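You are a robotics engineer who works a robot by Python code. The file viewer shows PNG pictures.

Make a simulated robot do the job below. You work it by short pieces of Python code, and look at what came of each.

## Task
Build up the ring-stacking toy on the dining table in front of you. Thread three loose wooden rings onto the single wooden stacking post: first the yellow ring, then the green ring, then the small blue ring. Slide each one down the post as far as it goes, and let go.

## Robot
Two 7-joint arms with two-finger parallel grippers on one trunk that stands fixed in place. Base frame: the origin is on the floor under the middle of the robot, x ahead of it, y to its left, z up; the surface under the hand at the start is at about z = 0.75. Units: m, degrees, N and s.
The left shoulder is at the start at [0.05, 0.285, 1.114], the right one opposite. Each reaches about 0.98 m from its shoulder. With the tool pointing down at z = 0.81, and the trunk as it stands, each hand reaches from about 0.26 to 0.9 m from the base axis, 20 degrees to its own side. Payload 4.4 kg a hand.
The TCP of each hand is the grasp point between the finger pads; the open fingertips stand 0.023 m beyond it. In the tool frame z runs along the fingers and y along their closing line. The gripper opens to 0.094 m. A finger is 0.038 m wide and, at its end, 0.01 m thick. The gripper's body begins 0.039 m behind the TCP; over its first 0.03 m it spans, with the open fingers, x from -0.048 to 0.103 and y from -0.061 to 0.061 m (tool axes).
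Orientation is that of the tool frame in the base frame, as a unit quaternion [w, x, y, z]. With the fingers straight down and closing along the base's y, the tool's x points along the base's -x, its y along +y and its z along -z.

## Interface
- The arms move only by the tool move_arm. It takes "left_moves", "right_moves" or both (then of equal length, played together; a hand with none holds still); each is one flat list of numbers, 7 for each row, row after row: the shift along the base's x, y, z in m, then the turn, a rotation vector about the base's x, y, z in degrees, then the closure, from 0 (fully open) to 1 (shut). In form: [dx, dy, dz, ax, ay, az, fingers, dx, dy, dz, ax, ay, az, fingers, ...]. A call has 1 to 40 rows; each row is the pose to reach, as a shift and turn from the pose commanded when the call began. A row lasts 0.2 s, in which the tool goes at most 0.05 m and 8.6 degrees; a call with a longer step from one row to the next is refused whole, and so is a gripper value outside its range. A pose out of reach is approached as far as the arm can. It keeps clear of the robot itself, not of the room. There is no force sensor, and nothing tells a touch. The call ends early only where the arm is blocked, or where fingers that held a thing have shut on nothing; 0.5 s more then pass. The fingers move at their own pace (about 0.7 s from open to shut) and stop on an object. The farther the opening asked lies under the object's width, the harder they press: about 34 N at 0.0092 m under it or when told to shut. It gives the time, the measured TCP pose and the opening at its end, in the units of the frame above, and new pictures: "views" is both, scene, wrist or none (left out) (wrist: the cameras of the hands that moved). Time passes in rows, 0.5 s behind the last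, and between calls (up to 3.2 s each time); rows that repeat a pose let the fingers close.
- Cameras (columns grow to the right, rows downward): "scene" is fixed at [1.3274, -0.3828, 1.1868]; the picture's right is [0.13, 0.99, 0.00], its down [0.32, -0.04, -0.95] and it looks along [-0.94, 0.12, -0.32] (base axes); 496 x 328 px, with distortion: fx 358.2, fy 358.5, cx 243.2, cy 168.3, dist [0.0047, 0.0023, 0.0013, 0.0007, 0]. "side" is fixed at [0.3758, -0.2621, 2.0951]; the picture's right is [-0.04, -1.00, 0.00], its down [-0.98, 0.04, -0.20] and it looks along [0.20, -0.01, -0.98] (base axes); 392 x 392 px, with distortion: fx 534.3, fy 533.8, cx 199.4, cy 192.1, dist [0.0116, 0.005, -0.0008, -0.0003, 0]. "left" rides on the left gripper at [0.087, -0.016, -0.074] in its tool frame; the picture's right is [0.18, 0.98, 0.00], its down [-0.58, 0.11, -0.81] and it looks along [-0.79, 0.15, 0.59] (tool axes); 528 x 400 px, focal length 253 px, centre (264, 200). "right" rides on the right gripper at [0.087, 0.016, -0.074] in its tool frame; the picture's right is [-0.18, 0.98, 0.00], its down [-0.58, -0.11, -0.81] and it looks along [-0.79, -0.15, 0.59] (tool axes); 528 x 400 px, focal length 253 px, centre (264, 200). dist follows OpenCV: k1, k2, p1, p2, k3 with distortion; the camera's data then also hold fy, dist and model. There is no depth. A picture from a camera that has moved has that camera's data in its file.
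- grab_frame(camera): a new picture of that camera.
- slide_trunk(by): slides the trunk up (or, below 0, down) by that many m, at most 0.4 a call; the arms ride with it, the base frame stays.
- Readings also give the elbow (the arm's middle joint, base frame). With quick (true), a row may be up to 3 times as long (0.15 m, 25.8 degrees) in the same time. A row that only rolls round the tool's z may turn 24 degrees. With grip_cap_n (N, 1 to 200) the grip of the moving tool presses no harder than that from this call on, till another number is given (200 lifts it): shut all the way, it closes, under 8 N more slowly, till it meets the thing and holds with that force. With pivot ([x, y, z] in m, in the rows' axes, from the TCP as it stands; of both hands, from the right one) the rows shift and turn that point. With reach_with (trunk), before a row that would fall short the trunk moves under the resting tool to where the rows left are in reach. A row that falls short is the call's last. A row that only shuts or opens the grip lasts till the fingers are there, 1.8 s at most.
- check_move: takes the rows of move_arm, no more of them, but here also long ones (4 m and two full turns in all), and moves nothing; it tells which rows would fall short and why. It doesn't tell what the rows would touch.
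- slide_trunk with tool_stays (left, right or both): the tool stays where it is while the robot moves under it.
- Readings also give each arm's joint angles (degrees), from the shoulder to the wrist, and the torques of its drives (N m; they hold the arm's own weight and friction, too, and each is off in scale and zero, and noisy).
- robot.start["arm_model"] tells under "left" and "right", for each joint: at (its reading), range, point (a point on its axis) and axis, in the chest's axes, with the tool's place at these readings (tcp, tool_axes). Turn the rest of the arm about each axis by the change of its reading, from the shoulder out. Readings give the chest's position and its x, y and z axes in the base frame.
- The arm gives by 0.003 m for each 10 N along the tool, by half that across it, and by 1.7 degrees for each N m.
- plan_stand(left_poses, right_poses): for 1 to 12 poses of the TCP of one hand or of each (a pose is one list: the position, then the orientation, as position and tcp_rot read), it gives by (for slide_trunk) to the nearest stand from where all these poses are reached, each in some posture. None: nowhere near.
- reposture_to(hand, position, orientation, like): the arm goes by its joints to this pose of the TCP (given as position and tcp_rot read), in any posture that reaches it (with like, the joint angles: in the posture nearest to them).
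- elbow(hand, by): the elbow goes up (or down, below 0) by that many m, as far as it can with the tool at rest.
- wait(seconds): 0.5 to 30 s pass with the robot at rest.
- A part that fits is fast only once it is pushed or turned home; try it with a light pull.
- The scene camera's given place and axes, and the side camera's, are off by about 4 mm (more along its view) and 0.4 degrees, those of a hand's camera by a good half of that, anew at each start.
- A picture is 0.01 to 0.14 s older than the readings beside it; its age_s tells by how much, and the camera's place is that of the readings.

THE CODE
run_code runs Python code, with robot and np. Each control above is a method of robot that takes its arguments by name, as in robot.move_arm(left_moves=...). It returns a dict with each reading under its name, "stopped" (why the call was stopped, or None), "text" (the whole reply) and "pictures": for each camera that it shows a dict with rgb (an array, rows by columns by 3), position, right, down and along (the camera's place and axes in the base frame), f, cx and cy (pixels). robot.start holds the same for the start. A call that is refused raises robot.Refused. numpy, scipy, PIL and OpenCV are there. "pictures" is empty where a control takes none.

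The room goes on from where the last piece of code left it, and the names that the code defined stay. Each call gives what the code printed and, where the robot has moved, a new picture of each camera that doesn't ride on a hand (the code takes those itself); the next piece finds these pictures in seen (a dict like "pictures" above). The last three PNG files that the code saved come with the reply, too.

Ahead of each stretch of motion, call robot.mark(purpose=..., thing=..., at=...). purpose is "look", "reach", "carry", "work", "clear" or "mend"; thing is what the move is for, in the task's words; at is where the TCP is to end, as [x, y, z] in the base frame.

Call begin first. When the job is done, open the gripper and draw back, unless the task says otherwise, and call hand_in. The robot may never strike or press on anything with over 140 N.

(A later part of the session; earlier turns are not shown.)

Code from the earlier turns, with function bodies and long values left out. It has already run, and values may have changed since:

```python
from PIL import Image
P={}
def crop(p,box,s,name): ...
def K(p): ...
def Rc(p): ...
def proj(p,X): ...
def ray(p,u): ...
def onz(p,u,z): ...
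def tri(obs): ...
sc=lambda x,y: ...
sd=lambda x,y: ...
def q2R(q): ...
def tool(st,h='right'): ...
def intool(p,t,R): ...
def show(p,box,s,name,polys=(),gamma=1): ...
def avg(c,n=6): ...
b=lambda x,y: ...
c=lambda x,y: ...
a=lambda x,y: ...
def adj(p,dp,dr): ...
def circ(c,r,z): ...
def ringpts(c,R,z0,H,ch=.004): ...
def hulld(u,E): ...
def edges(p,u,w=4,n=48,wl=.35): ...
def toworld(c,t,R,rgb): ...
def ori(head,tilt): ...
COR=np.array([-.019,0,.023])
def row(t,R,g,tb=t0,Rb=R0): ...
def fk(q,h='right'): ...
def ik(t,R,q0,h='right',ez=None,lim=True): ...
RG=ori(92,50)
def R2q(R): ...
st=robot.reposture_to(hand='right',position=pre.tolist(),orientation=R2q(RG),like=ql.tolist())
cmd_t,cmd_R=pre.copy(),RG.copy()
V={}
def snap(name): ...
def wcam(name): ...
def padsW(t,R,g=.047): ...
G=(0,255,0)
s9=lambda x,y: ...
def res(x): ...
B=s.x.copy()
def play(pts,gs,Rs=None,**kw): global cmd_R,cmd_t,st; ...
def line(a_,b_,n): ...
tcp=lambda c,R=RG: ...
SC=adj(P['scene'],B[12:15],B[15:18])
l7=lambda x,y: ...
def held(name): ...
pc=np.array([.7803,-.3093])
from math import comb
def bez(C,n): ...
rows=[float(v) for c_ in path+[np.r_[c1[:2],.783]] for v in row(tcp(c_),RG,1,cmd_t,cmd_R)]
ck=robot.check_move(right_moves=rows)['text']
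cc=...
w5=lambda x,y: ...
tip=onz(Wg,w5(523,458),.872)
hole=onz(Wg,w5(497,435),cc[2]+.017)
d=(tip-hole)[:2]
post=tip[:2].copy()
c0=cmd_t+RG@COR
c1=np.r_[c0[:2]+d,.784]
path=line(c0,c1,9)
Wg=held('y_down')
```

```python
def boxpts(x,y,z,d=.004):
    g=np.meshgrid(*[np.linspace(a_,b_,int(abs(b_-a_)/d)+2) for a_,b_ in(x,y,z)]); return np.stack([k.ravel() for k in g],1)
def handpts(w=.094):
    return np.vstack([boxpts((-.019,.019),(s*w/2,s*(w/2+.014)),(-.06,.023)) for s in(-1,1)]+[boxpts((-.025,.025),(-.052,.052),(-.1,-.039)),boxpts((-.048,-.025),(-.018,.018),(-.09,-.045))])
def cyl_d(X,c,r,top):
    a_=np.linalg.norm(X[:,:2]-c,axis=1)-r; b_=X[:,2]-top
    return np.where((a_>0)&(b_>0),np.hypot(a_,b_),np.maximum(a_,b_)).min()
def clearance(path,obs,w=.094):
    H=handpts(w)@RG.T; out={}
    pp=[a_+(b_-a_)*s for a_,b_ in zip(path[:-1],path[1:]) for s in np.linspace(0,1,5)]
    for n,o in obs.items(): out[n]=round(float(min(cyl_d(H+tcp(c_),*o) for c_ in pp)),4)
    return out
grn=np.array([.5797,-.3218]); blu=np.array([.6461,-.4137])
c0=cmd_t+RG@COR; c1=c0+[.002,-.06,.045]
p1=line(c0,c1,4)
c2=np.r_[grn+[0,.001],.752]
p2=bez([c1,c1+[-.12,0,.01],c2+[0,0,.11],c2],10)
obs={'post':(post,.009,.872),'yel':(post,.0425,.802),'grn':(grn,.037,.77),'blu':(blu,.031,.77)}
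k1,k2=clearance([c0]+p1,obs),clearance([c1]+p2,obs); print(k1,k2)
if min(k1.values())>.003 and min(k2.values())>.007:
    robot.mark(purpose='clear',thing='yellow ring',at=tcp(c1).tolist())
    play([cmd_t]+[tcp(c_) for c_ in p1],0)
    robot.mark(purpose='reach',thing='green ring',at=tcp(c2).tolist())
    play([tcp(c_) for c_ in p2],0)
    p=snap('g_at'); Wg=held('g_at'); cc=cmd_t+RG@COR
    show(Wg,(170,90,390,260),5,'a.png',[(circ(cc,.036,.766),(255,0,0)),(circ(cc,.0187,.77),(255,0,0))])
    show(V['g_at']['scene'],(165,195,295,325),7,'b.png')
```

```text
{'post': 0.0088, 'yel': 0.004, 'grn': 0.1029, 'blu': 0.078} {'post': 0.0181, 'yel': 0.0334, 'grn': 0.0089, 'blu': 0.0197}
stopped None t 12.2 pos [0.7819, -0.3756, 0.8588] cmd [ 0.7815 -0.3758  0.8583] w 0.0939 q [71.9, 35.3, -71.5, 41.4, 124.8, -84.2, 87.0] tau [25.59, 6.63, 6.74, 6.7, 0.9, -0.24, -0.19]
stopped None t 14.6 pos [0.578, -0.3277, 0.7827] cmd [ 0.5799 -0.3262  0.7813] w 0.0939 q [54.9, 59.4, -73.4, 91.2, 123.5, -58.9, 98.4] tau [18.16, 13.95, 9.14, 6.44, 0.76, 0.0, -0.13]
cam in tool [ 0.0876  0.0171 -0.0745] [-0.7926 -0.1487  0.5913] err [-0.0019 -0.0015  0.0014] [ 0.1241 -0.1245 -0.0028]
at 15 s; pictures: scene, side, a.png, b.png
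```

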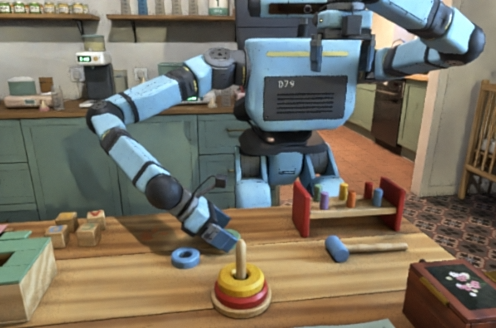

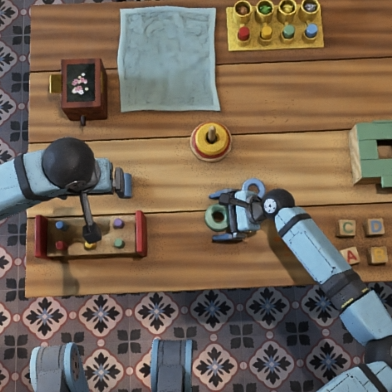

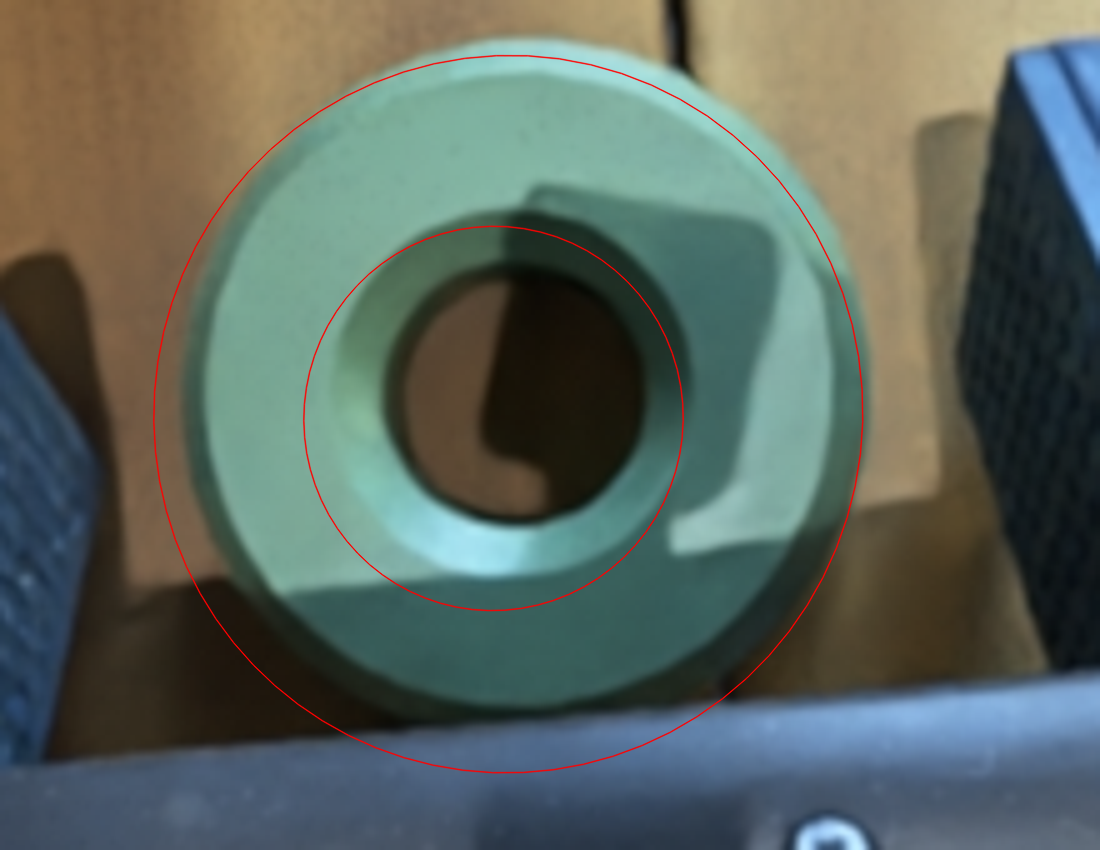

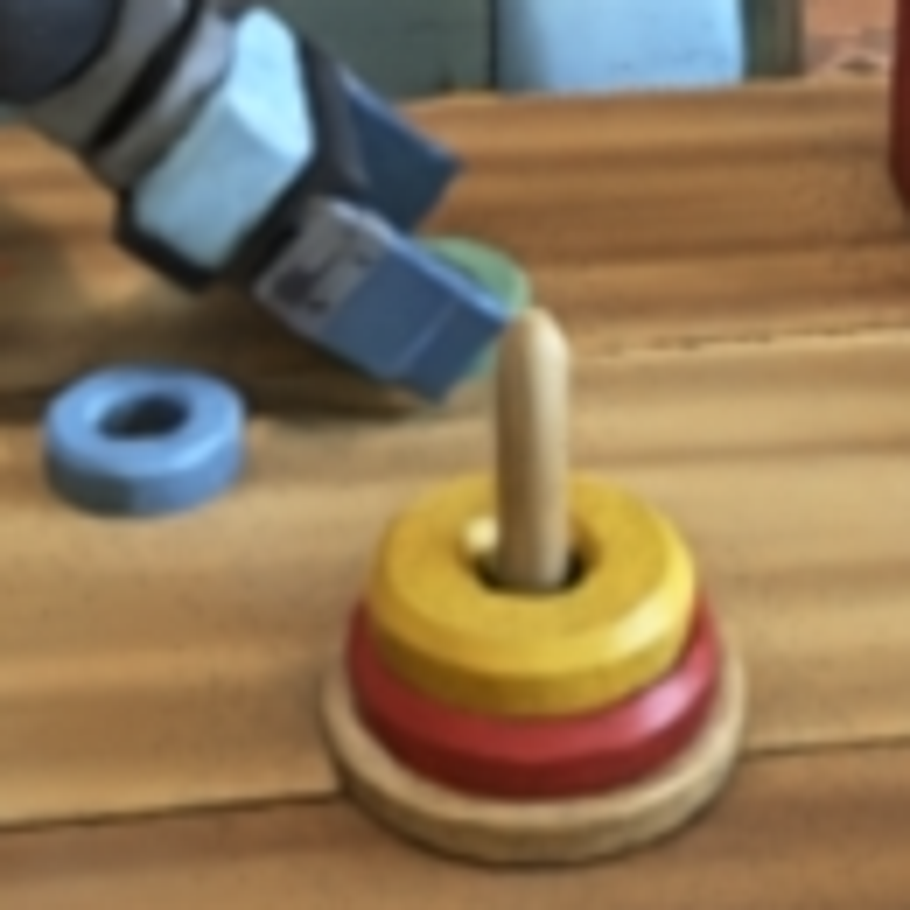

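```python
g=cmd_t+np.array([.0017,.0032,-.002])
robot.mark(purpose='reach',thing='green ring',at=g.tolist())
play([g,g],[.08,1])
p=snap('g_grip'); Wg=held('g_grip'); cc=cmd_t+RG@COR
show(Wg,(170,90,390,260),5,'a.png',[(circ(cc,.036,.766),(255,0,0)),(circ(cc,.0187,.77),(255,0,0))])
S2=adj(V['g_grip']['scene'],B[12:15],B[15:18]); yc=np.array([.779,-.3095])
show(S2,(205,232,280,324),11,'b.png',[(circ(yc,.042,.786),(0,255,255)),(circ(yc,.042,.797),(0,255,255)),(circ(yc,.0375,.8015),(255,0,0)),(circ(yc,.0195,.8015),(255,0,0)),(circ(pc,.009,.86),(255,0,0))])
```

```text
stopped None t 15.7 pos [0.5804, -0.3243, 0.7812] cmd [ 0.5816 -0.323   0.7793] w 0.0729 q [54.9, 59.0, -73.5, 91.0, 123.2, -58.7, 98.6] tau [17.42, 13.42, 9.36, 7.0, 0.95, -0.06, -0.15]
cam in tool [ 0.087   0.0152 -0.0741] [-0.7933 -0.1494  0.5904] err [-0.0012 -0.0013  0.0019] [ 0.1241 -0.1245 -0.0028]
at 16 s; pictures: scene, side, a.png, b.png
```

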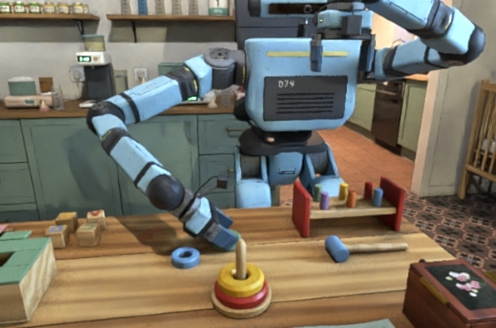

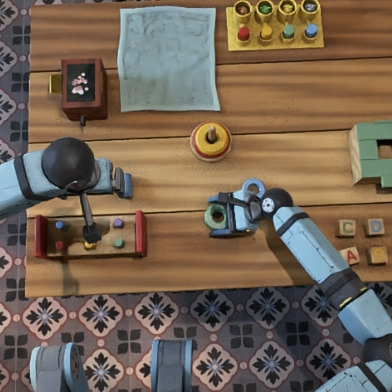

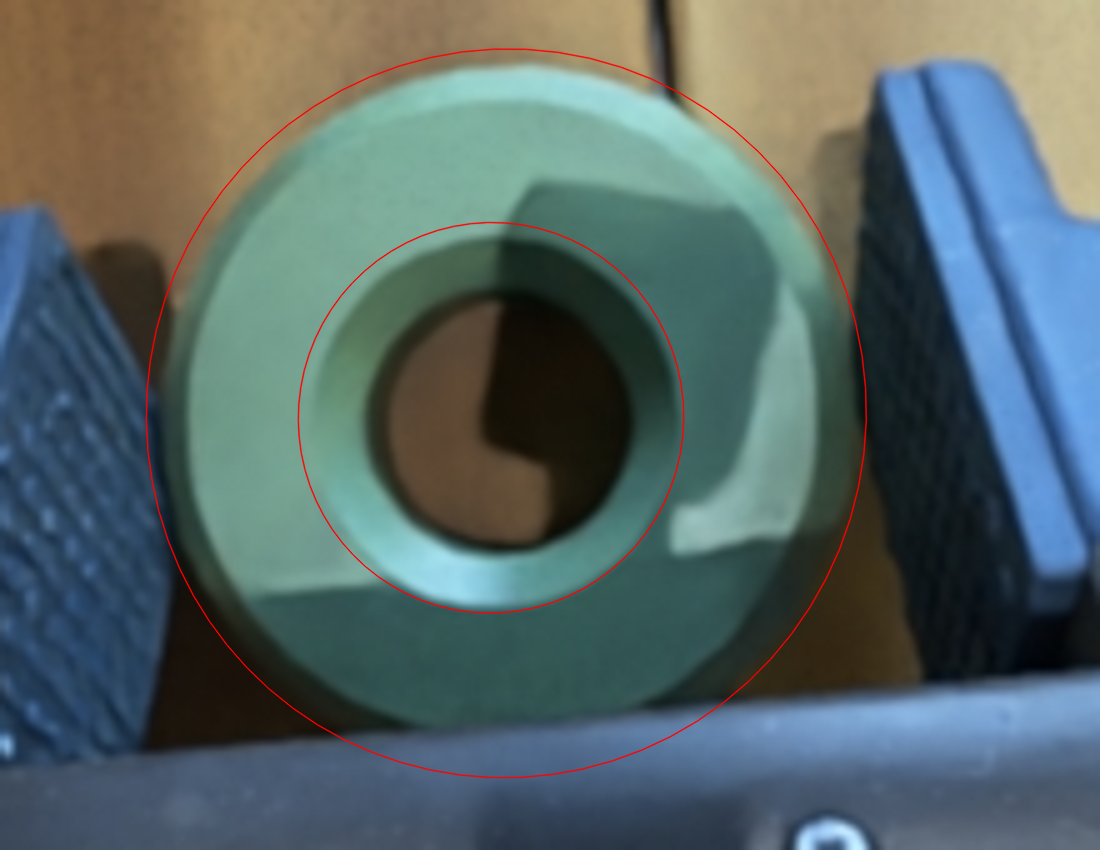

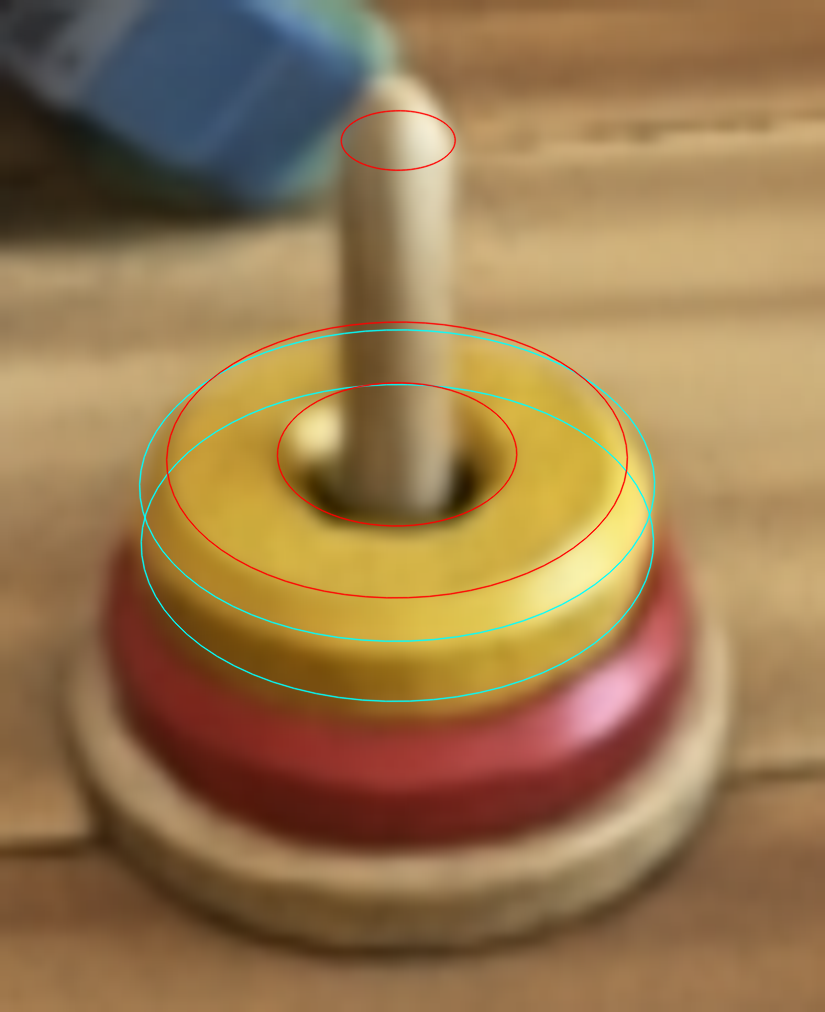

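```python
c0=cmd_t+RG@COR; c1=np.array([.7797,-.3112,.889])
path=bez([c0,c0+[0,0,.12],[.64,-.315,.93],c1],10)
print(np.array(path))
if all(c_[2]>.886 for c_ in path if c_[0]>.70):
    robot.mark(purpose='carry',thing='green ring',at=tcp(np.r_[c1[:2],.803]).tolist())
    play([tcp(c_) for c_ in path],1)
    p=snap('g_over'); Wg=held('g_over'); cc=cmd_t+RG@COR
    show(Wg,(170,90,390,260),5,'a.png',[(circ(post,.009,.86),(255,0,0)),(circ(post,.001,.872),(255,0,0))])
    show(V['g_over']['scene'],(185,175,295,285),8,'b.png')
```

```text
[[ 0.5815 -0.3176  0.7584]
 [ 0.5829 -0.3175  0.7812]
 [ 0.5886 -0.3173  0.8143]
 [ 0.6038 -0.3167  0.8521]
 [ 0.6341 -0.3156  0.8841]
 [ 0.6754 -0.3143  0.8998]
 [ 0.7161 -0.313   0.9013]
 [ 0.7494 -0.312   0.8966]
 [ 0.7716 -0.3114  0.8913]
 [ 0.7797 -0.3112  0.889 ]]
stopped None t 18.2 pos [0.7771, -0.3157, 0.9195] cmd [ 0.7799 -0.3166  0.9183] w 0.0729 q [74.4, 36.2, -70.4, 52.4, 123.3, -81.0, 97.9] tau [25.46, 4.28, 7.71, 6.09, 0.94, 0.15, -0.17]
cam in tool [ 0.0861  0.0164 -0.0725] [-0.7924 -0.1476  0.5919] err [-0.0028  0.0009  0.0012] [ 0.1241 -0.1245 -0.0028]
at 18 s; pictures: scene, side, a.png, b.png
```

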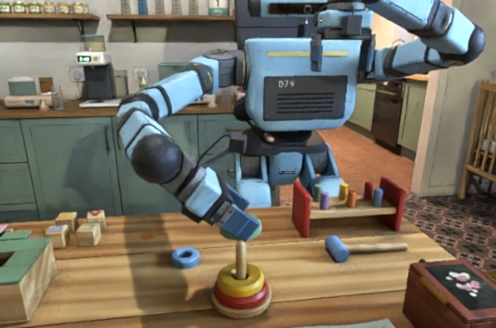

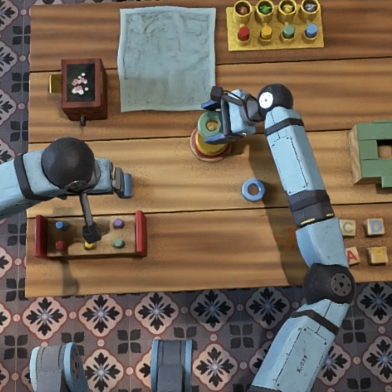

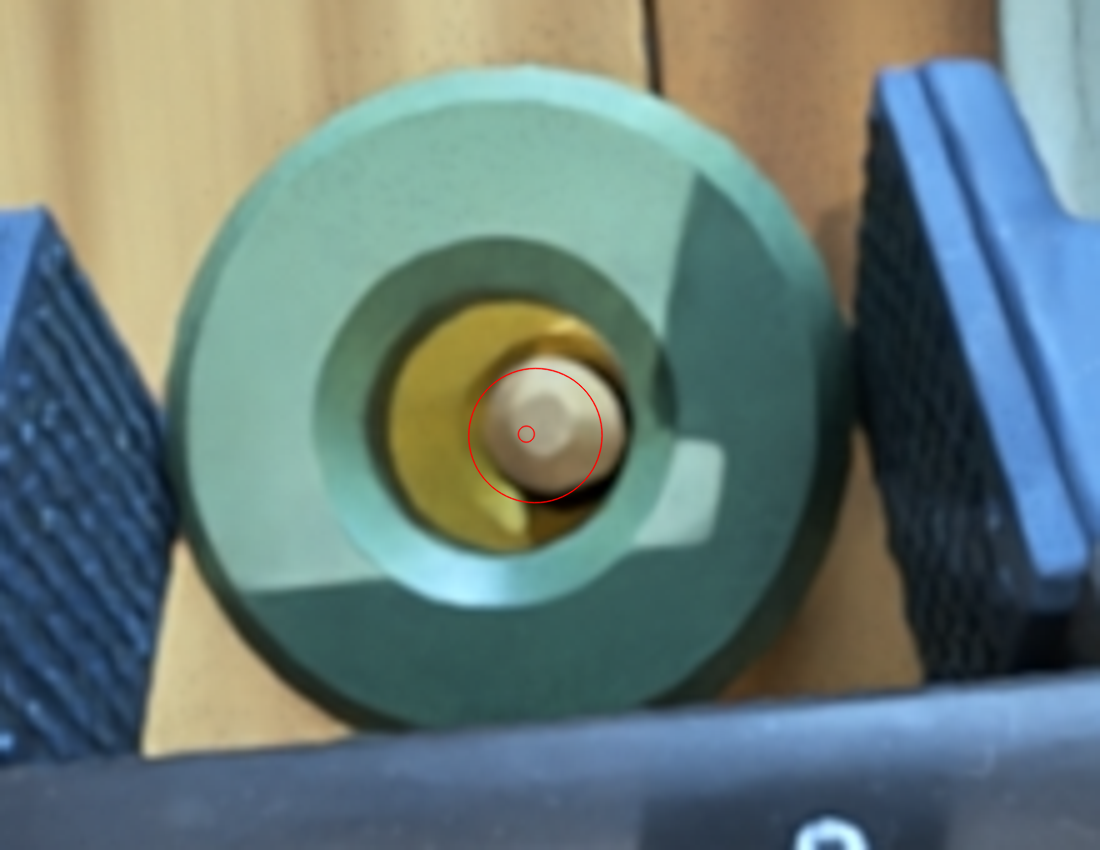

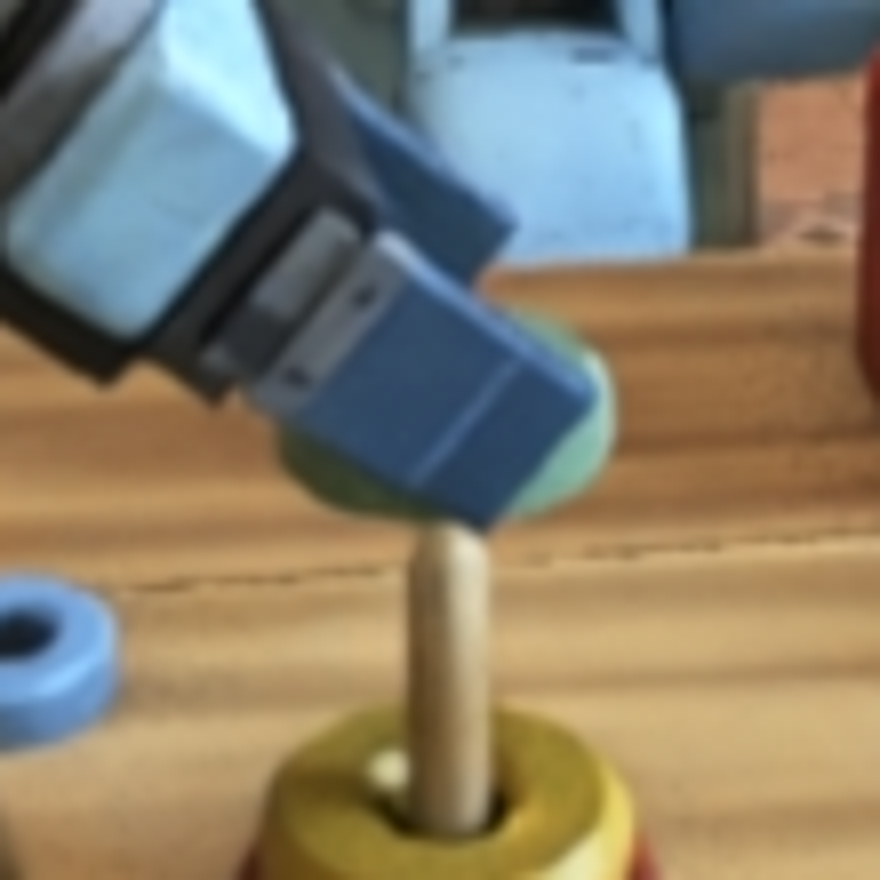

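```python
tip=onz(Wg,w5(541,422),.872); hole=onz(Wg,w5(496,422),cc[2]+.015); print(tip,hole,cc)
d=(tip-hole)[:2]
c0=cmd_t+RG@COR; c1=np.r_[c0[:2]+d,.8025]
path=line(c0,c1,8)
for i,c_ in enumerate(path): c_[:2]=c0[:2]+d*min(1,(i+1)/2)
robot.mark(purpose='carry',thing='green ring',at=tcp(c1).tolist())
play([tcp(c_) for c_ in path],1)
p=snap('g_down'); Wg=held('g_down')
show(Wg,(120,50,440,290),3,'a.png')
show(V['g_down']['scene'],(185,215,295,325),9,'b.png')
show(avg('left'),(60,10,190,140),6,'c.png')
```

```text
[ 0.7819 -0.3106  0.872 ] [ 0.78   -0.3113  0.904 ] [ 0.7797 -0.3112  0.889 ]
stopped None t 20.1 pos [0.7816, -0.3159, 0.831] cmd [ 0.7818 -0.3159  0.8318] w 0.0729 q [69.3, 32.5, -71.1, 45.0, 123.2, -78.7, 90.0] tau [26.46, 6.77, 7.36, 7.32, 0.83, -0.01, -0.14]
cam in tool [ 0.0879  0.0165 -0.0731] [-0.7922 -0.1484  0.5918] err [-0.0002 -0.     -0.0008] [ 0.1241 -0.1245 -0.0028]
at 20 s; pictures: scene, side, a.png, b.png, c.png
```

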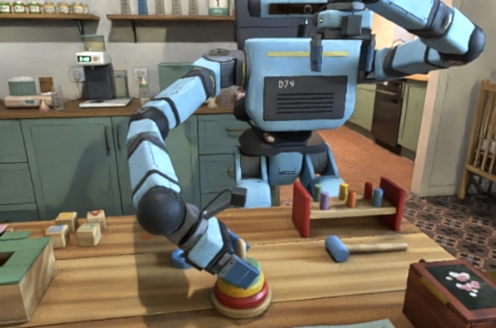

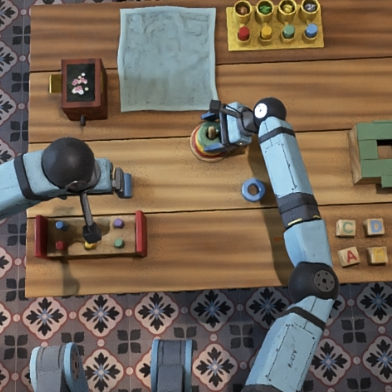

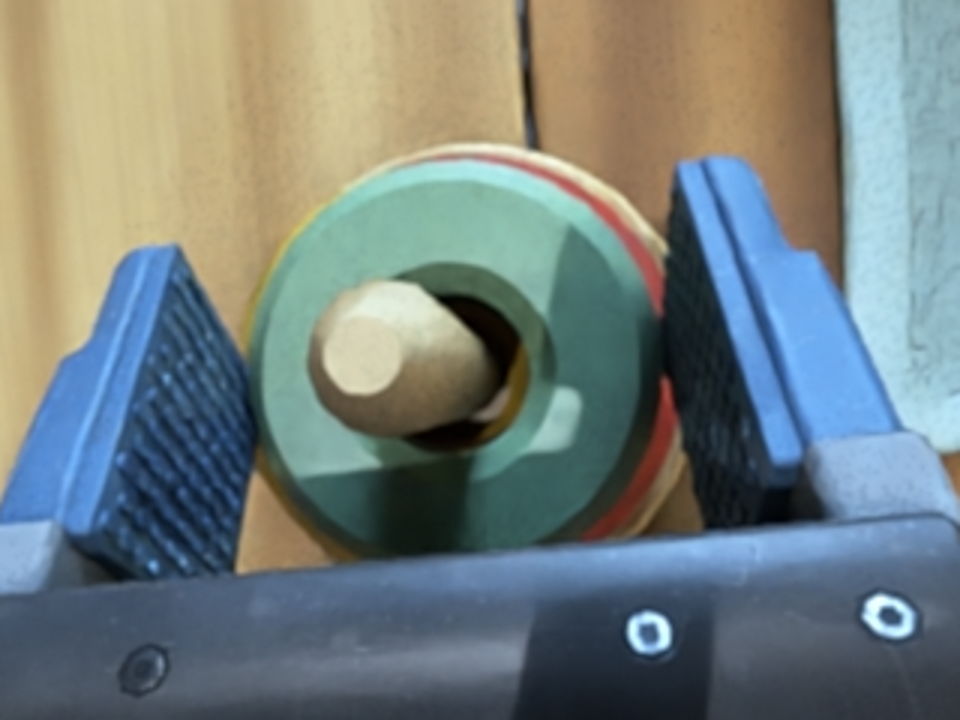

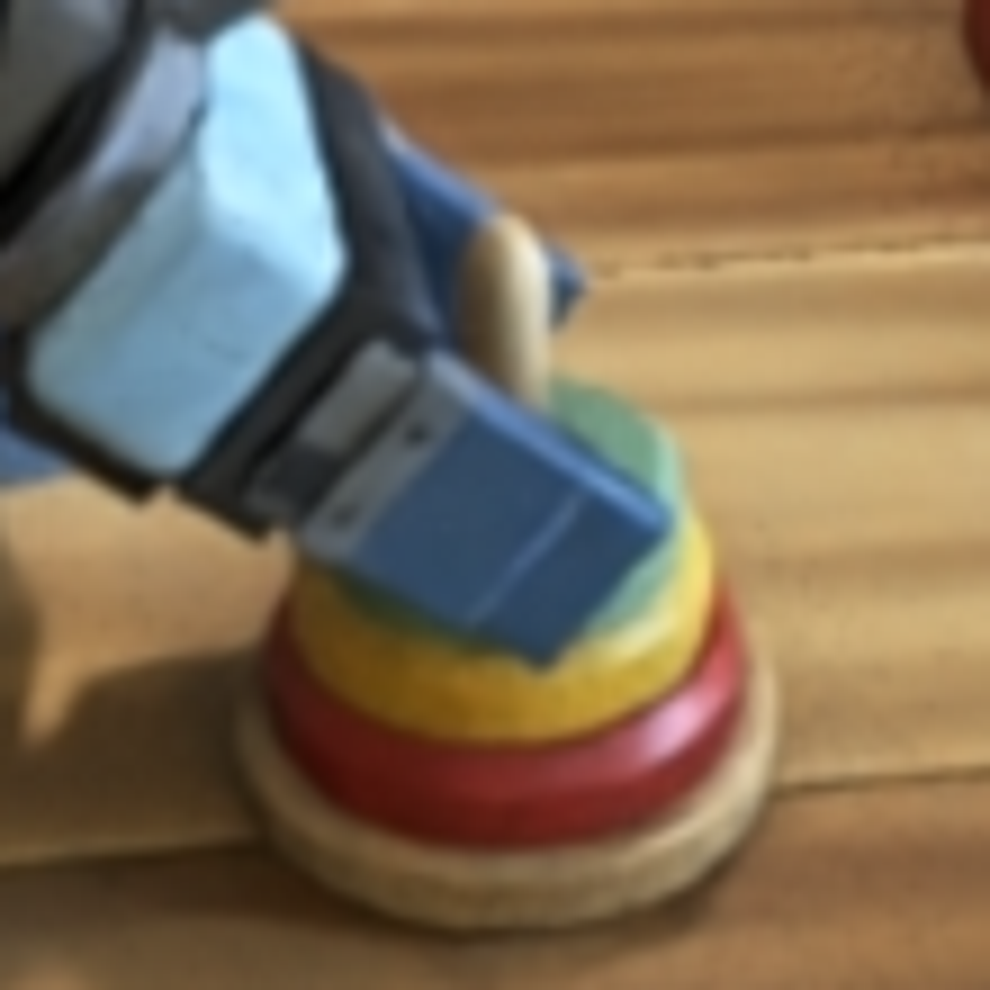

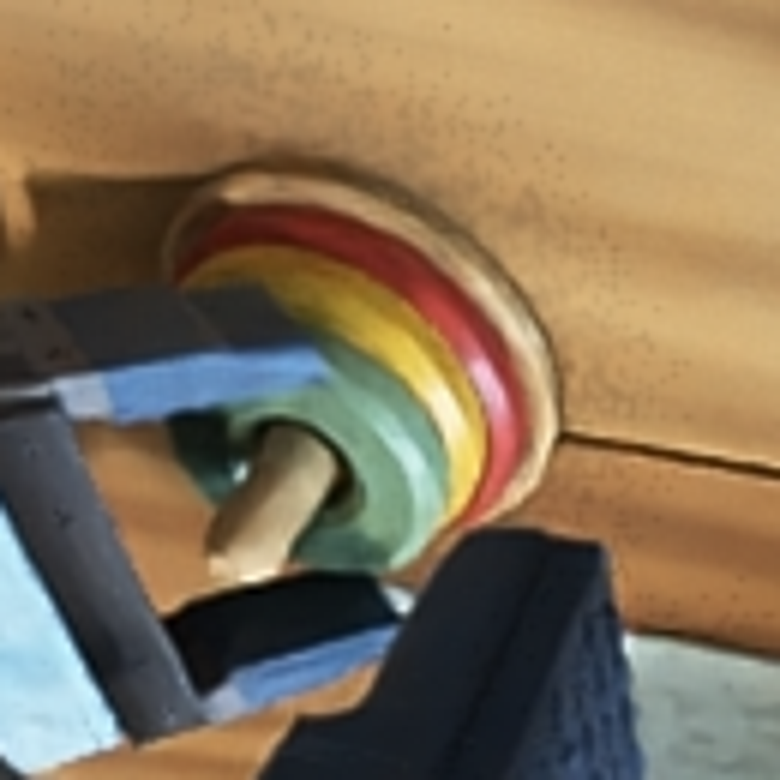

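```python
c0=cmd_t+RG@COR; c1=c0+[0,-.065,.035]
p1=line(c0,c1,4)
c2=np.array([.6468,-.4105,.7508])
p2=bez([c1,c1+[-.08,-.03,0],c2+[0,0,.09],c2],8)
obs={'post':(post,.009,.872),'yel':(post,.0425,.801),'grn':(post,.037,.821),'blu':(c2[:2],.031,.77)}
k1,k2=clearance([c0]+p1,obs),clearance([c1]+p2,obs); print(k1,k2)
if min(k1.values())>.0025 and min(k2.values())>.007:
    robot.mark(purpose='clear',thing='green ring',at=tcp(c1).tolist())
    play([cmd_t]+[tcp(c_) for c_ in p1],0)
    robot.mark(purpose='reach',thing='small blue ring',at=tcp(c2).tolist())
    play([tcp(c_) for c_ in p2],[0,0,0,0,0,.05,.1,.1])
    p=snap('b_at'); Wg=held('b_at'); cc=cmd_t+RG@COR
    show(Wg,(170,90,390,260),5,'a.png',[(circ(cc,.030,.764),(255,0,0)),(circ(cc,.0175,.768),(255,0,0))])
    show(V['b_at']['scene'],(145,195,295,325),7,'b.png')
```

```text
{'post': 0.0098, 'yel': 0.0032, 'grn': 0.0083, 'blu': 0.0823} {'post': 0.0423, 'yel': 0.0486, 'grn': 0.0397, 'blu': 0.0146}
stopped None t 21.9 pos [0.781, -0.3815, 0.866] cmd [ 0.7818 -0.3809  0.8668] w 0.0938 q [71.5, 35.6, -69.0, 41.7, 122.9, -85.3, 87.7] tau [26.48, 6.66, 6.61, 6.91, 0.91, -0.23, -0.12]
stopped None t 23.8 pos [0.645, -0.4151, 0.7793] cmd [ 0.647  -0.4159  0.7801] w 0.0848 q [56.8, 54.8, -69.7, 70.9, 126.5, -72.4, 87.5] tau [19.53, 14.41, 8.91, 6.48, 0.74, -0.15, -0.13]
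cam in tool [ 0.0862  0.0162 -0.0745] [-0.792  -0.1484  0.5922] err [-0.002   0.0008 -0.0008] [-0.1325 -0.0114  0.3207]
at 24 s; pictures: scene, side, a.png, b.png
```

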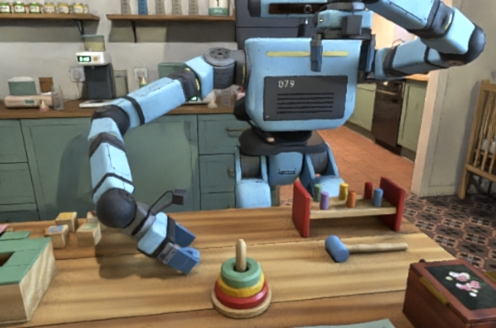

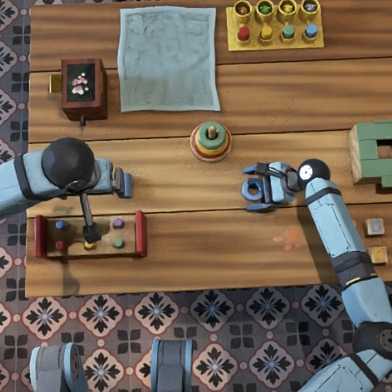

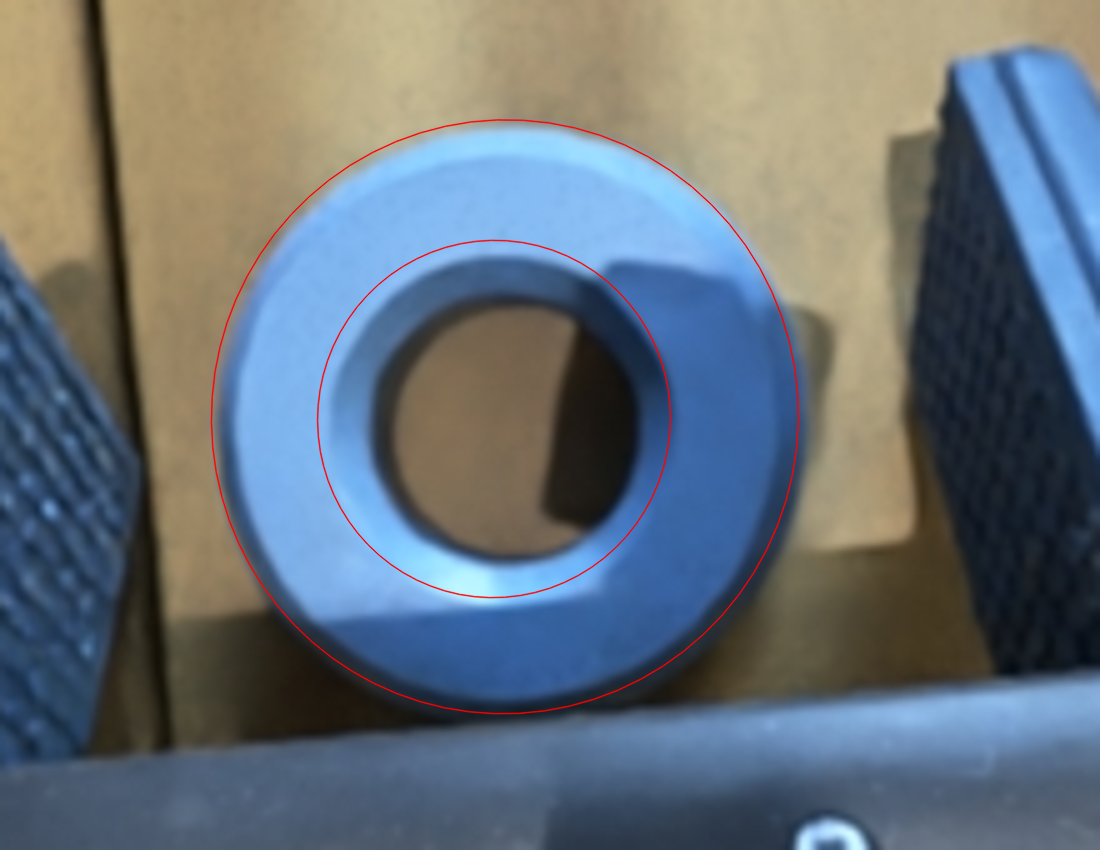

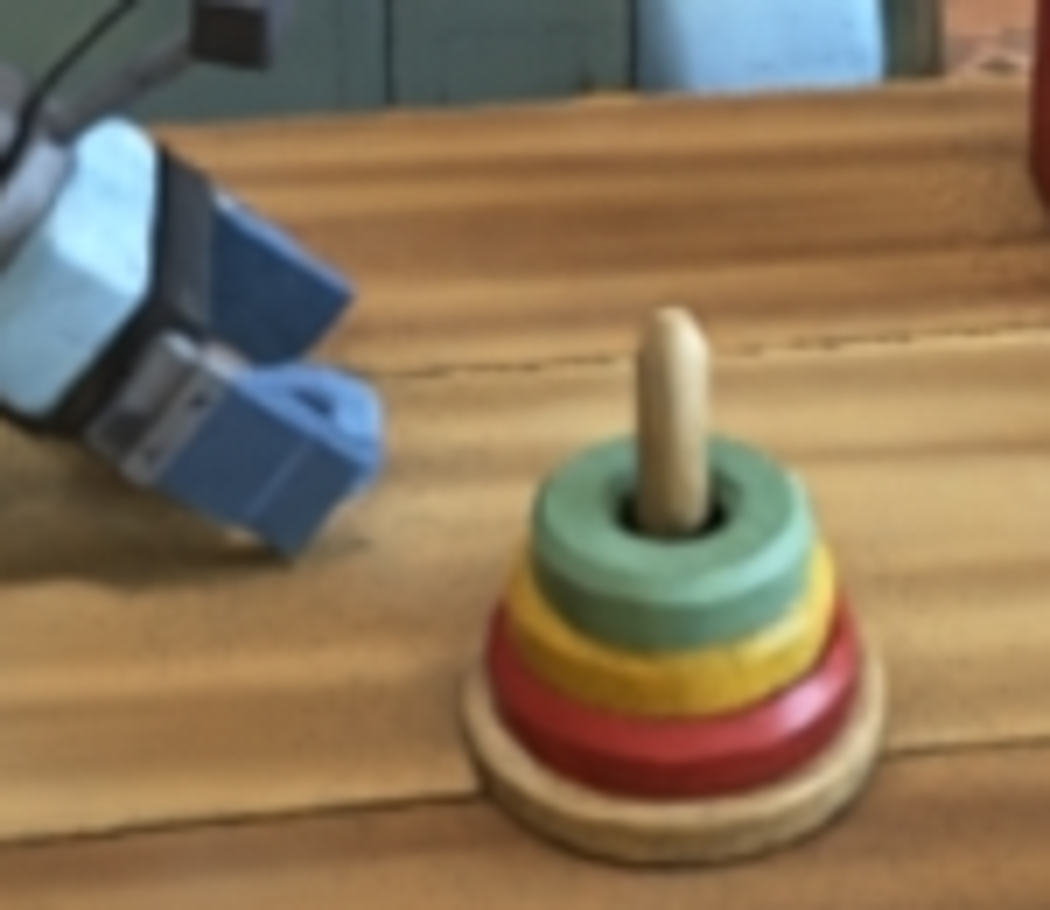

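```python
play([cmd_t],1)
c0=cmd_t+RG@COR; c1=np.array([.7808,-.3103,.889])
path=bez([c0,c0+[0,0,.11],[.685,-.38,.93],c1],10)
k=clearance([c0]+path,{n:obs[n] for n in('post','yel','grn')},.062); print(k)
if .055<st['right_gripper_width']<.066 and min(k.values())>.015:
    robot.mark(purpose='carry',thing='small blue ring',at=tcp(np.r_[c1[:2],.821]).tolist())
    play([tcp(c_) for c_ in path],1)
p=snap('b_over'); Wg=held('b_over'); cc=cmd_t+RG@COR
show(Wg,(170,90,390,260),5,'a.png',[(circ(post,.009,.86),(255,0,0)),(circ(post,.001,.872),(255,0,0))])
S2=adj(V['b_over']['scene'],B[12:15],B[15:18]); gc=np.array([.7825,-.3098])
show(S2,(195,195,285,320),8,'b.png',[(circ(gc,.0362,.804),(0,255,255)),(circ(gc,.0362,.816),(0,255,255)),(circ(gc,.0325,.82),(255,0,0)),(circ(gc,.0185,.82),(255,0,0))])
```

```text
stopped None t 24.9 pos [0.6453, -0.4151, 0.7793] cmd [ 0.647  -0.4159  0.7801] w 0.06 q [56.7, 54.8, -69.6, 70.8, 126.4, -72.3, 87.7] tau [19.89, 14.29, 8.86, 6.39, 0.92, 0.01, -0.18]
{'post': 0.0245, 'yel': 0.0715, 'grn': 0.068}
stopped None t 27.3 pos [0.7819, -0.3135, 0.9187] cmd [ 0.781  -0.3157  0.9183] w 0.06 q [74.9, 35.3, -70.7, 50.9, 123.3, -81.4, 97.6] tau [26.8, 6.6, 7.98, 7.24, 0.84, 0.15, -0.12]
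cam in tool [ 0.0884  0.0156 -0.074 ] [-0.7924 -0.1477  0.5919] err [0.0009 0.0022 0.0004] [-0.1337  0.0571  0.1738]
at 27 s; pictures: scene, side, a.png, b.png
```

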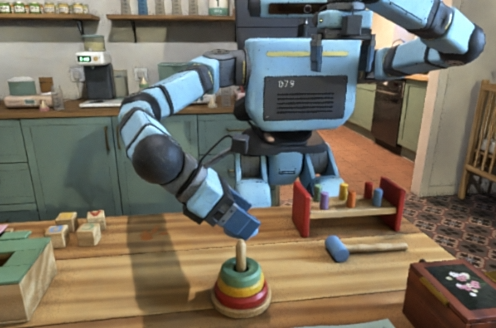

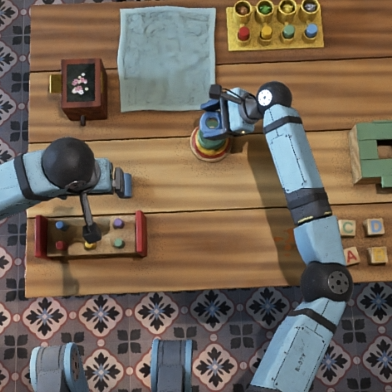

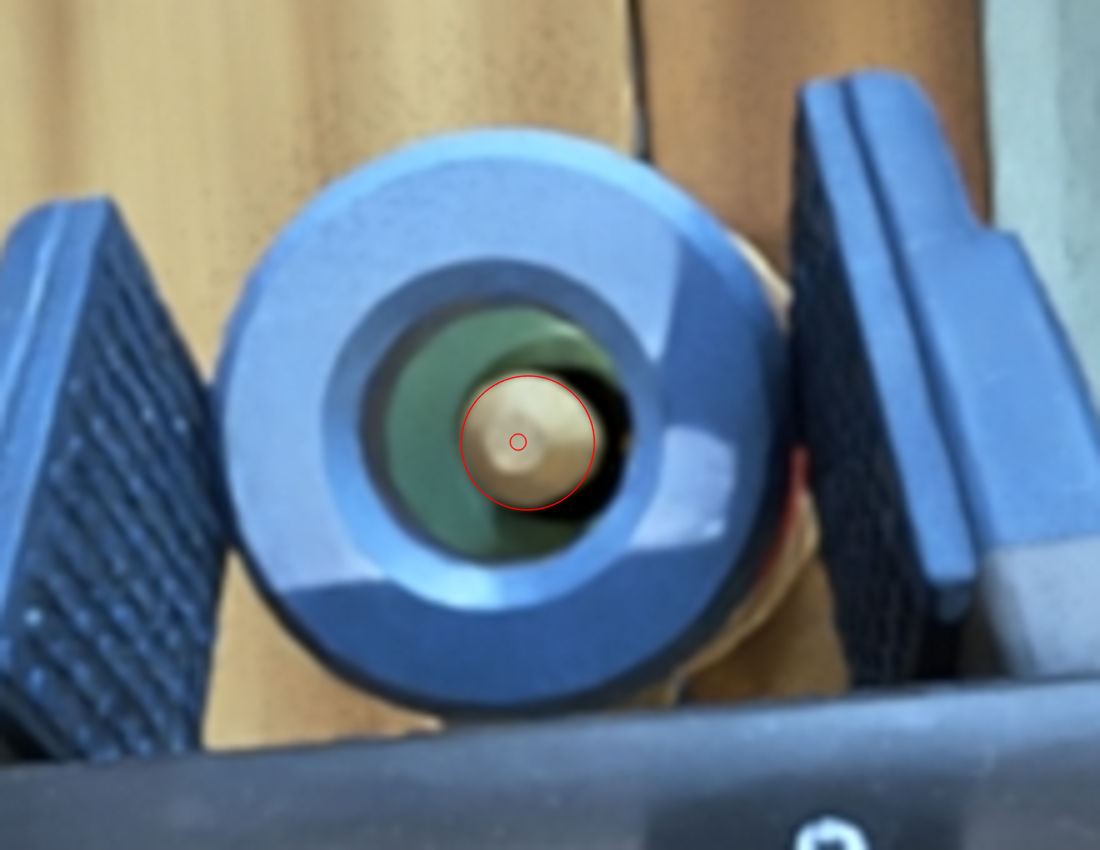

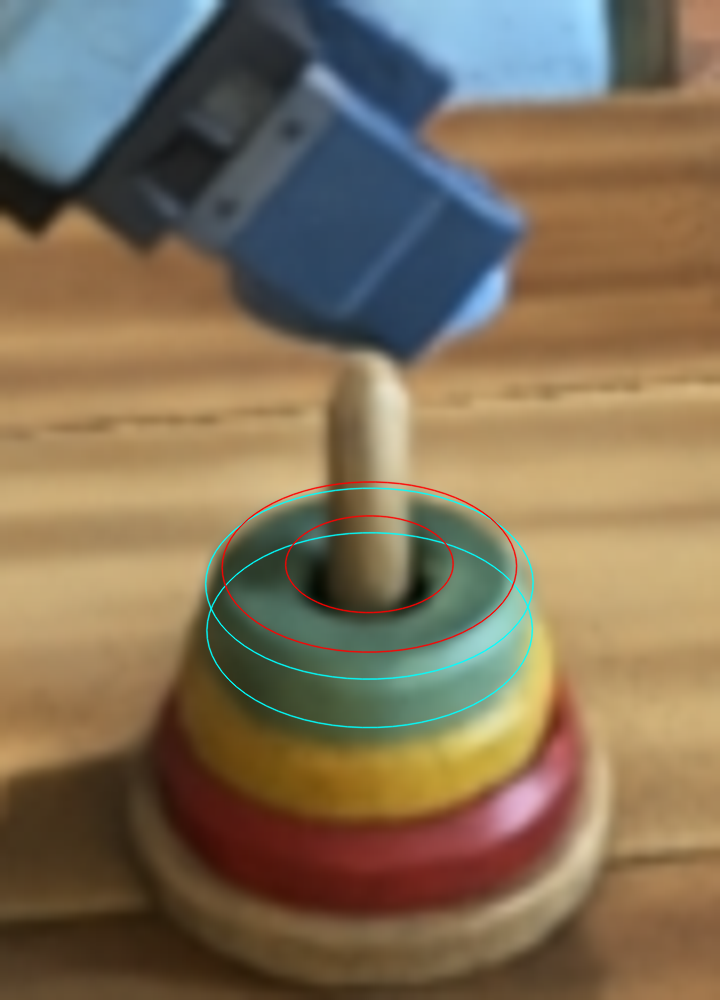

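```python
tip=onz(Wg,w5(515,441),.872); hole=onz(Wg,w5(492,434),cc[2]+.016); print(tip,hole,cc)
d=(tip-hole)[:2]*.5
c0=cmd_t+RG@COR; c1=np.r_[c0[:2]+d,.8205]
path=line(c0,c1,7)
robot.mark(purpose='carry',thing='small blue ring',at=tcp(c1).tolist())
play([tcp(c_) for c_ in path],1)
p=snap('b_down'); Wg=held('b_down')
show(Wg,(120,50,440,290),3,'a.png')
show(V['b_down']['scene'],(185,215,295,325),8,'b.png')
show(avg('left'),(60,10,190,140),6,'c.png')
```

```text
[ 0.7795 -0.3118  0.872 ] [ 0.7807 -0.3116  0.905 ] [ 0.7808 -0.3103  0.889 ]
stopped None t 29.0 pos [0.7811, -0.3167, 0.8491] cmd [ 0.7804 -0.3158  0.8498] w 0.06 q [69.8, 33.3, -69.7, 46.9, 121.9, -79.6, 92.1] tau [26.34, 6.31, 7.27, 8.31, 0.92, 0.08, -0.11]
cam in tool [ 0.0873  0.0155 -0.0739] [-0.7918 -0.1503  0.5919] err [ 0.0007 -0.0009 -0.0007] [-0.1311 -0.0898  0.1054]
at 29 s; pictures: scene, side, a.png, b.png, c.png
```

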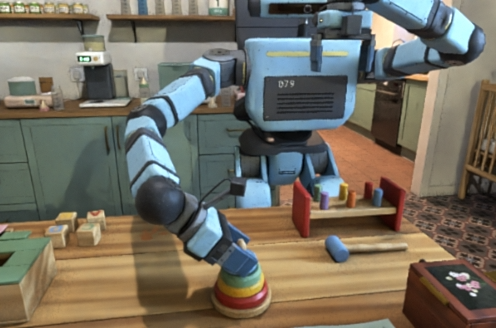

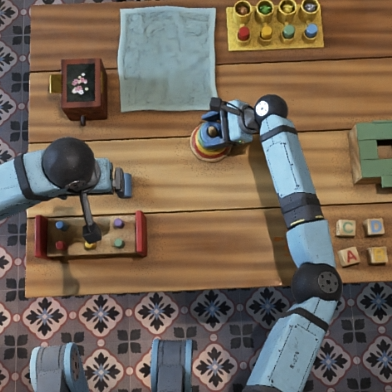

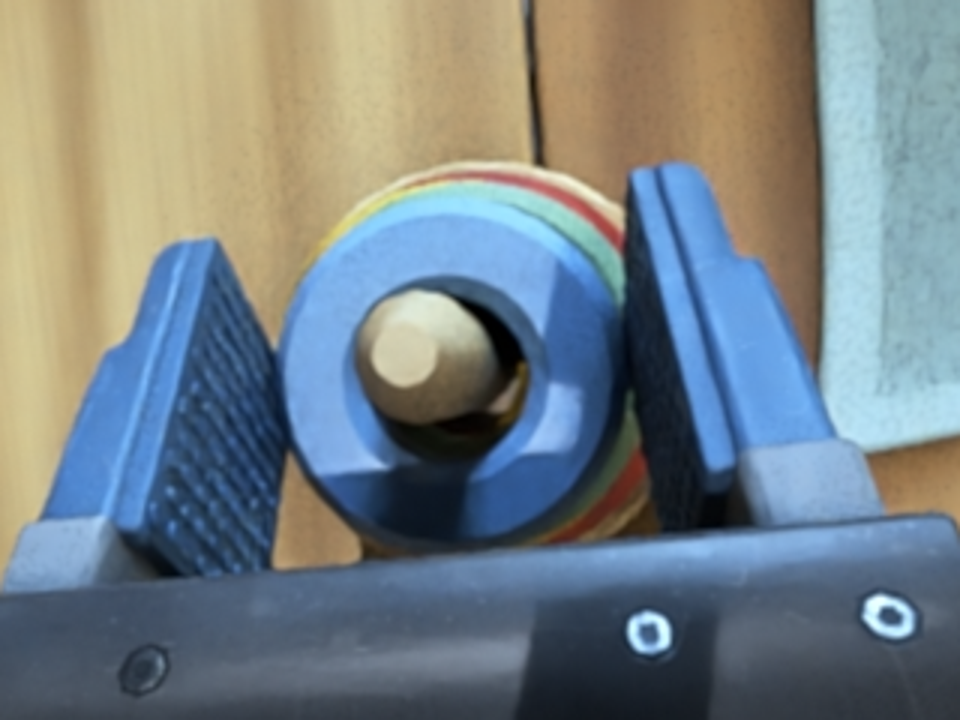

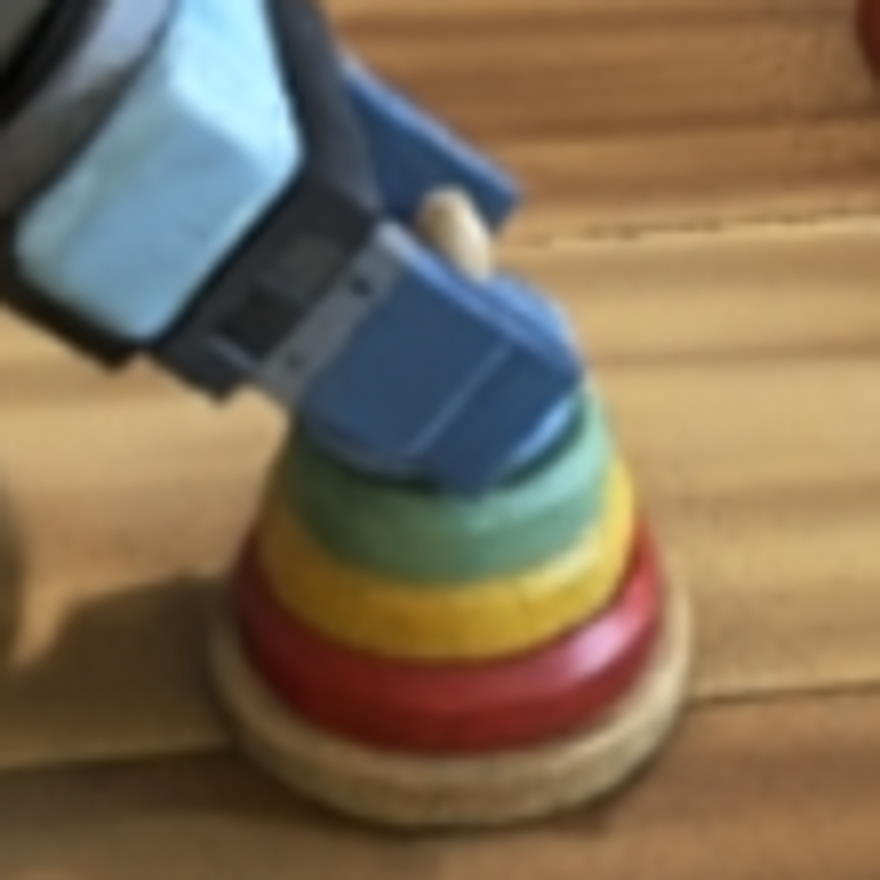

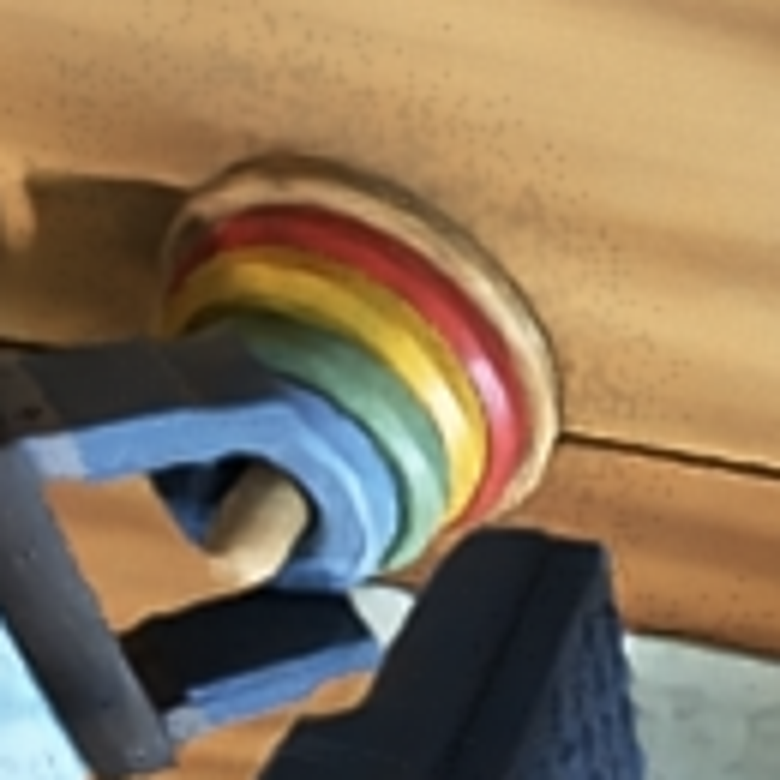

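```python
c0=cmd_t+RG@COR; c1=c0+[-.06,-.11,.13]
p1=bez([c0,c0+[0,-.07,.06],c1],7)
k=clearance([c0]+p1,{'post':obs['post'],'blu':(post,.031,.84),'grn':obs['grn']}); print(k)
if min(k.values())>.006:
    robot.mark(purpose='clear',thing='small blue ring',at=tcp(c1).tolist())
    play([cmd_t]+[tcp(c_) for c_ in p1],0)
s1,s2=avg('scene'),avg('side')
show(s1,(185,220,295,325),8,'a.png')
Image.fromarray(np.hstack([P['side']['rgb'],s2['rgb']])).resize((1568,784),Image.BICUBIC).save('b.png')
show(avg('left'),(60,10,190,140),6,'c.png')
```

```text
{'post': 0.0209, 'blu': 0.0153, 'grn': 0.0096}
stopped None t 31.6 pos [0.7199, -0.427, 0.9802] cmd [ 0.7204 -0.4258  0.9798] w 0.0939 q [75.8, 49.9, -67.5, 61.5, 125.8, -88.2, 98.8] tau [22.79, 6.83, 8.3, 5.51, 1.02, -0.14, -0.18]
at 32 s; pictures: scene, side, a.png, b.png, c.png
```

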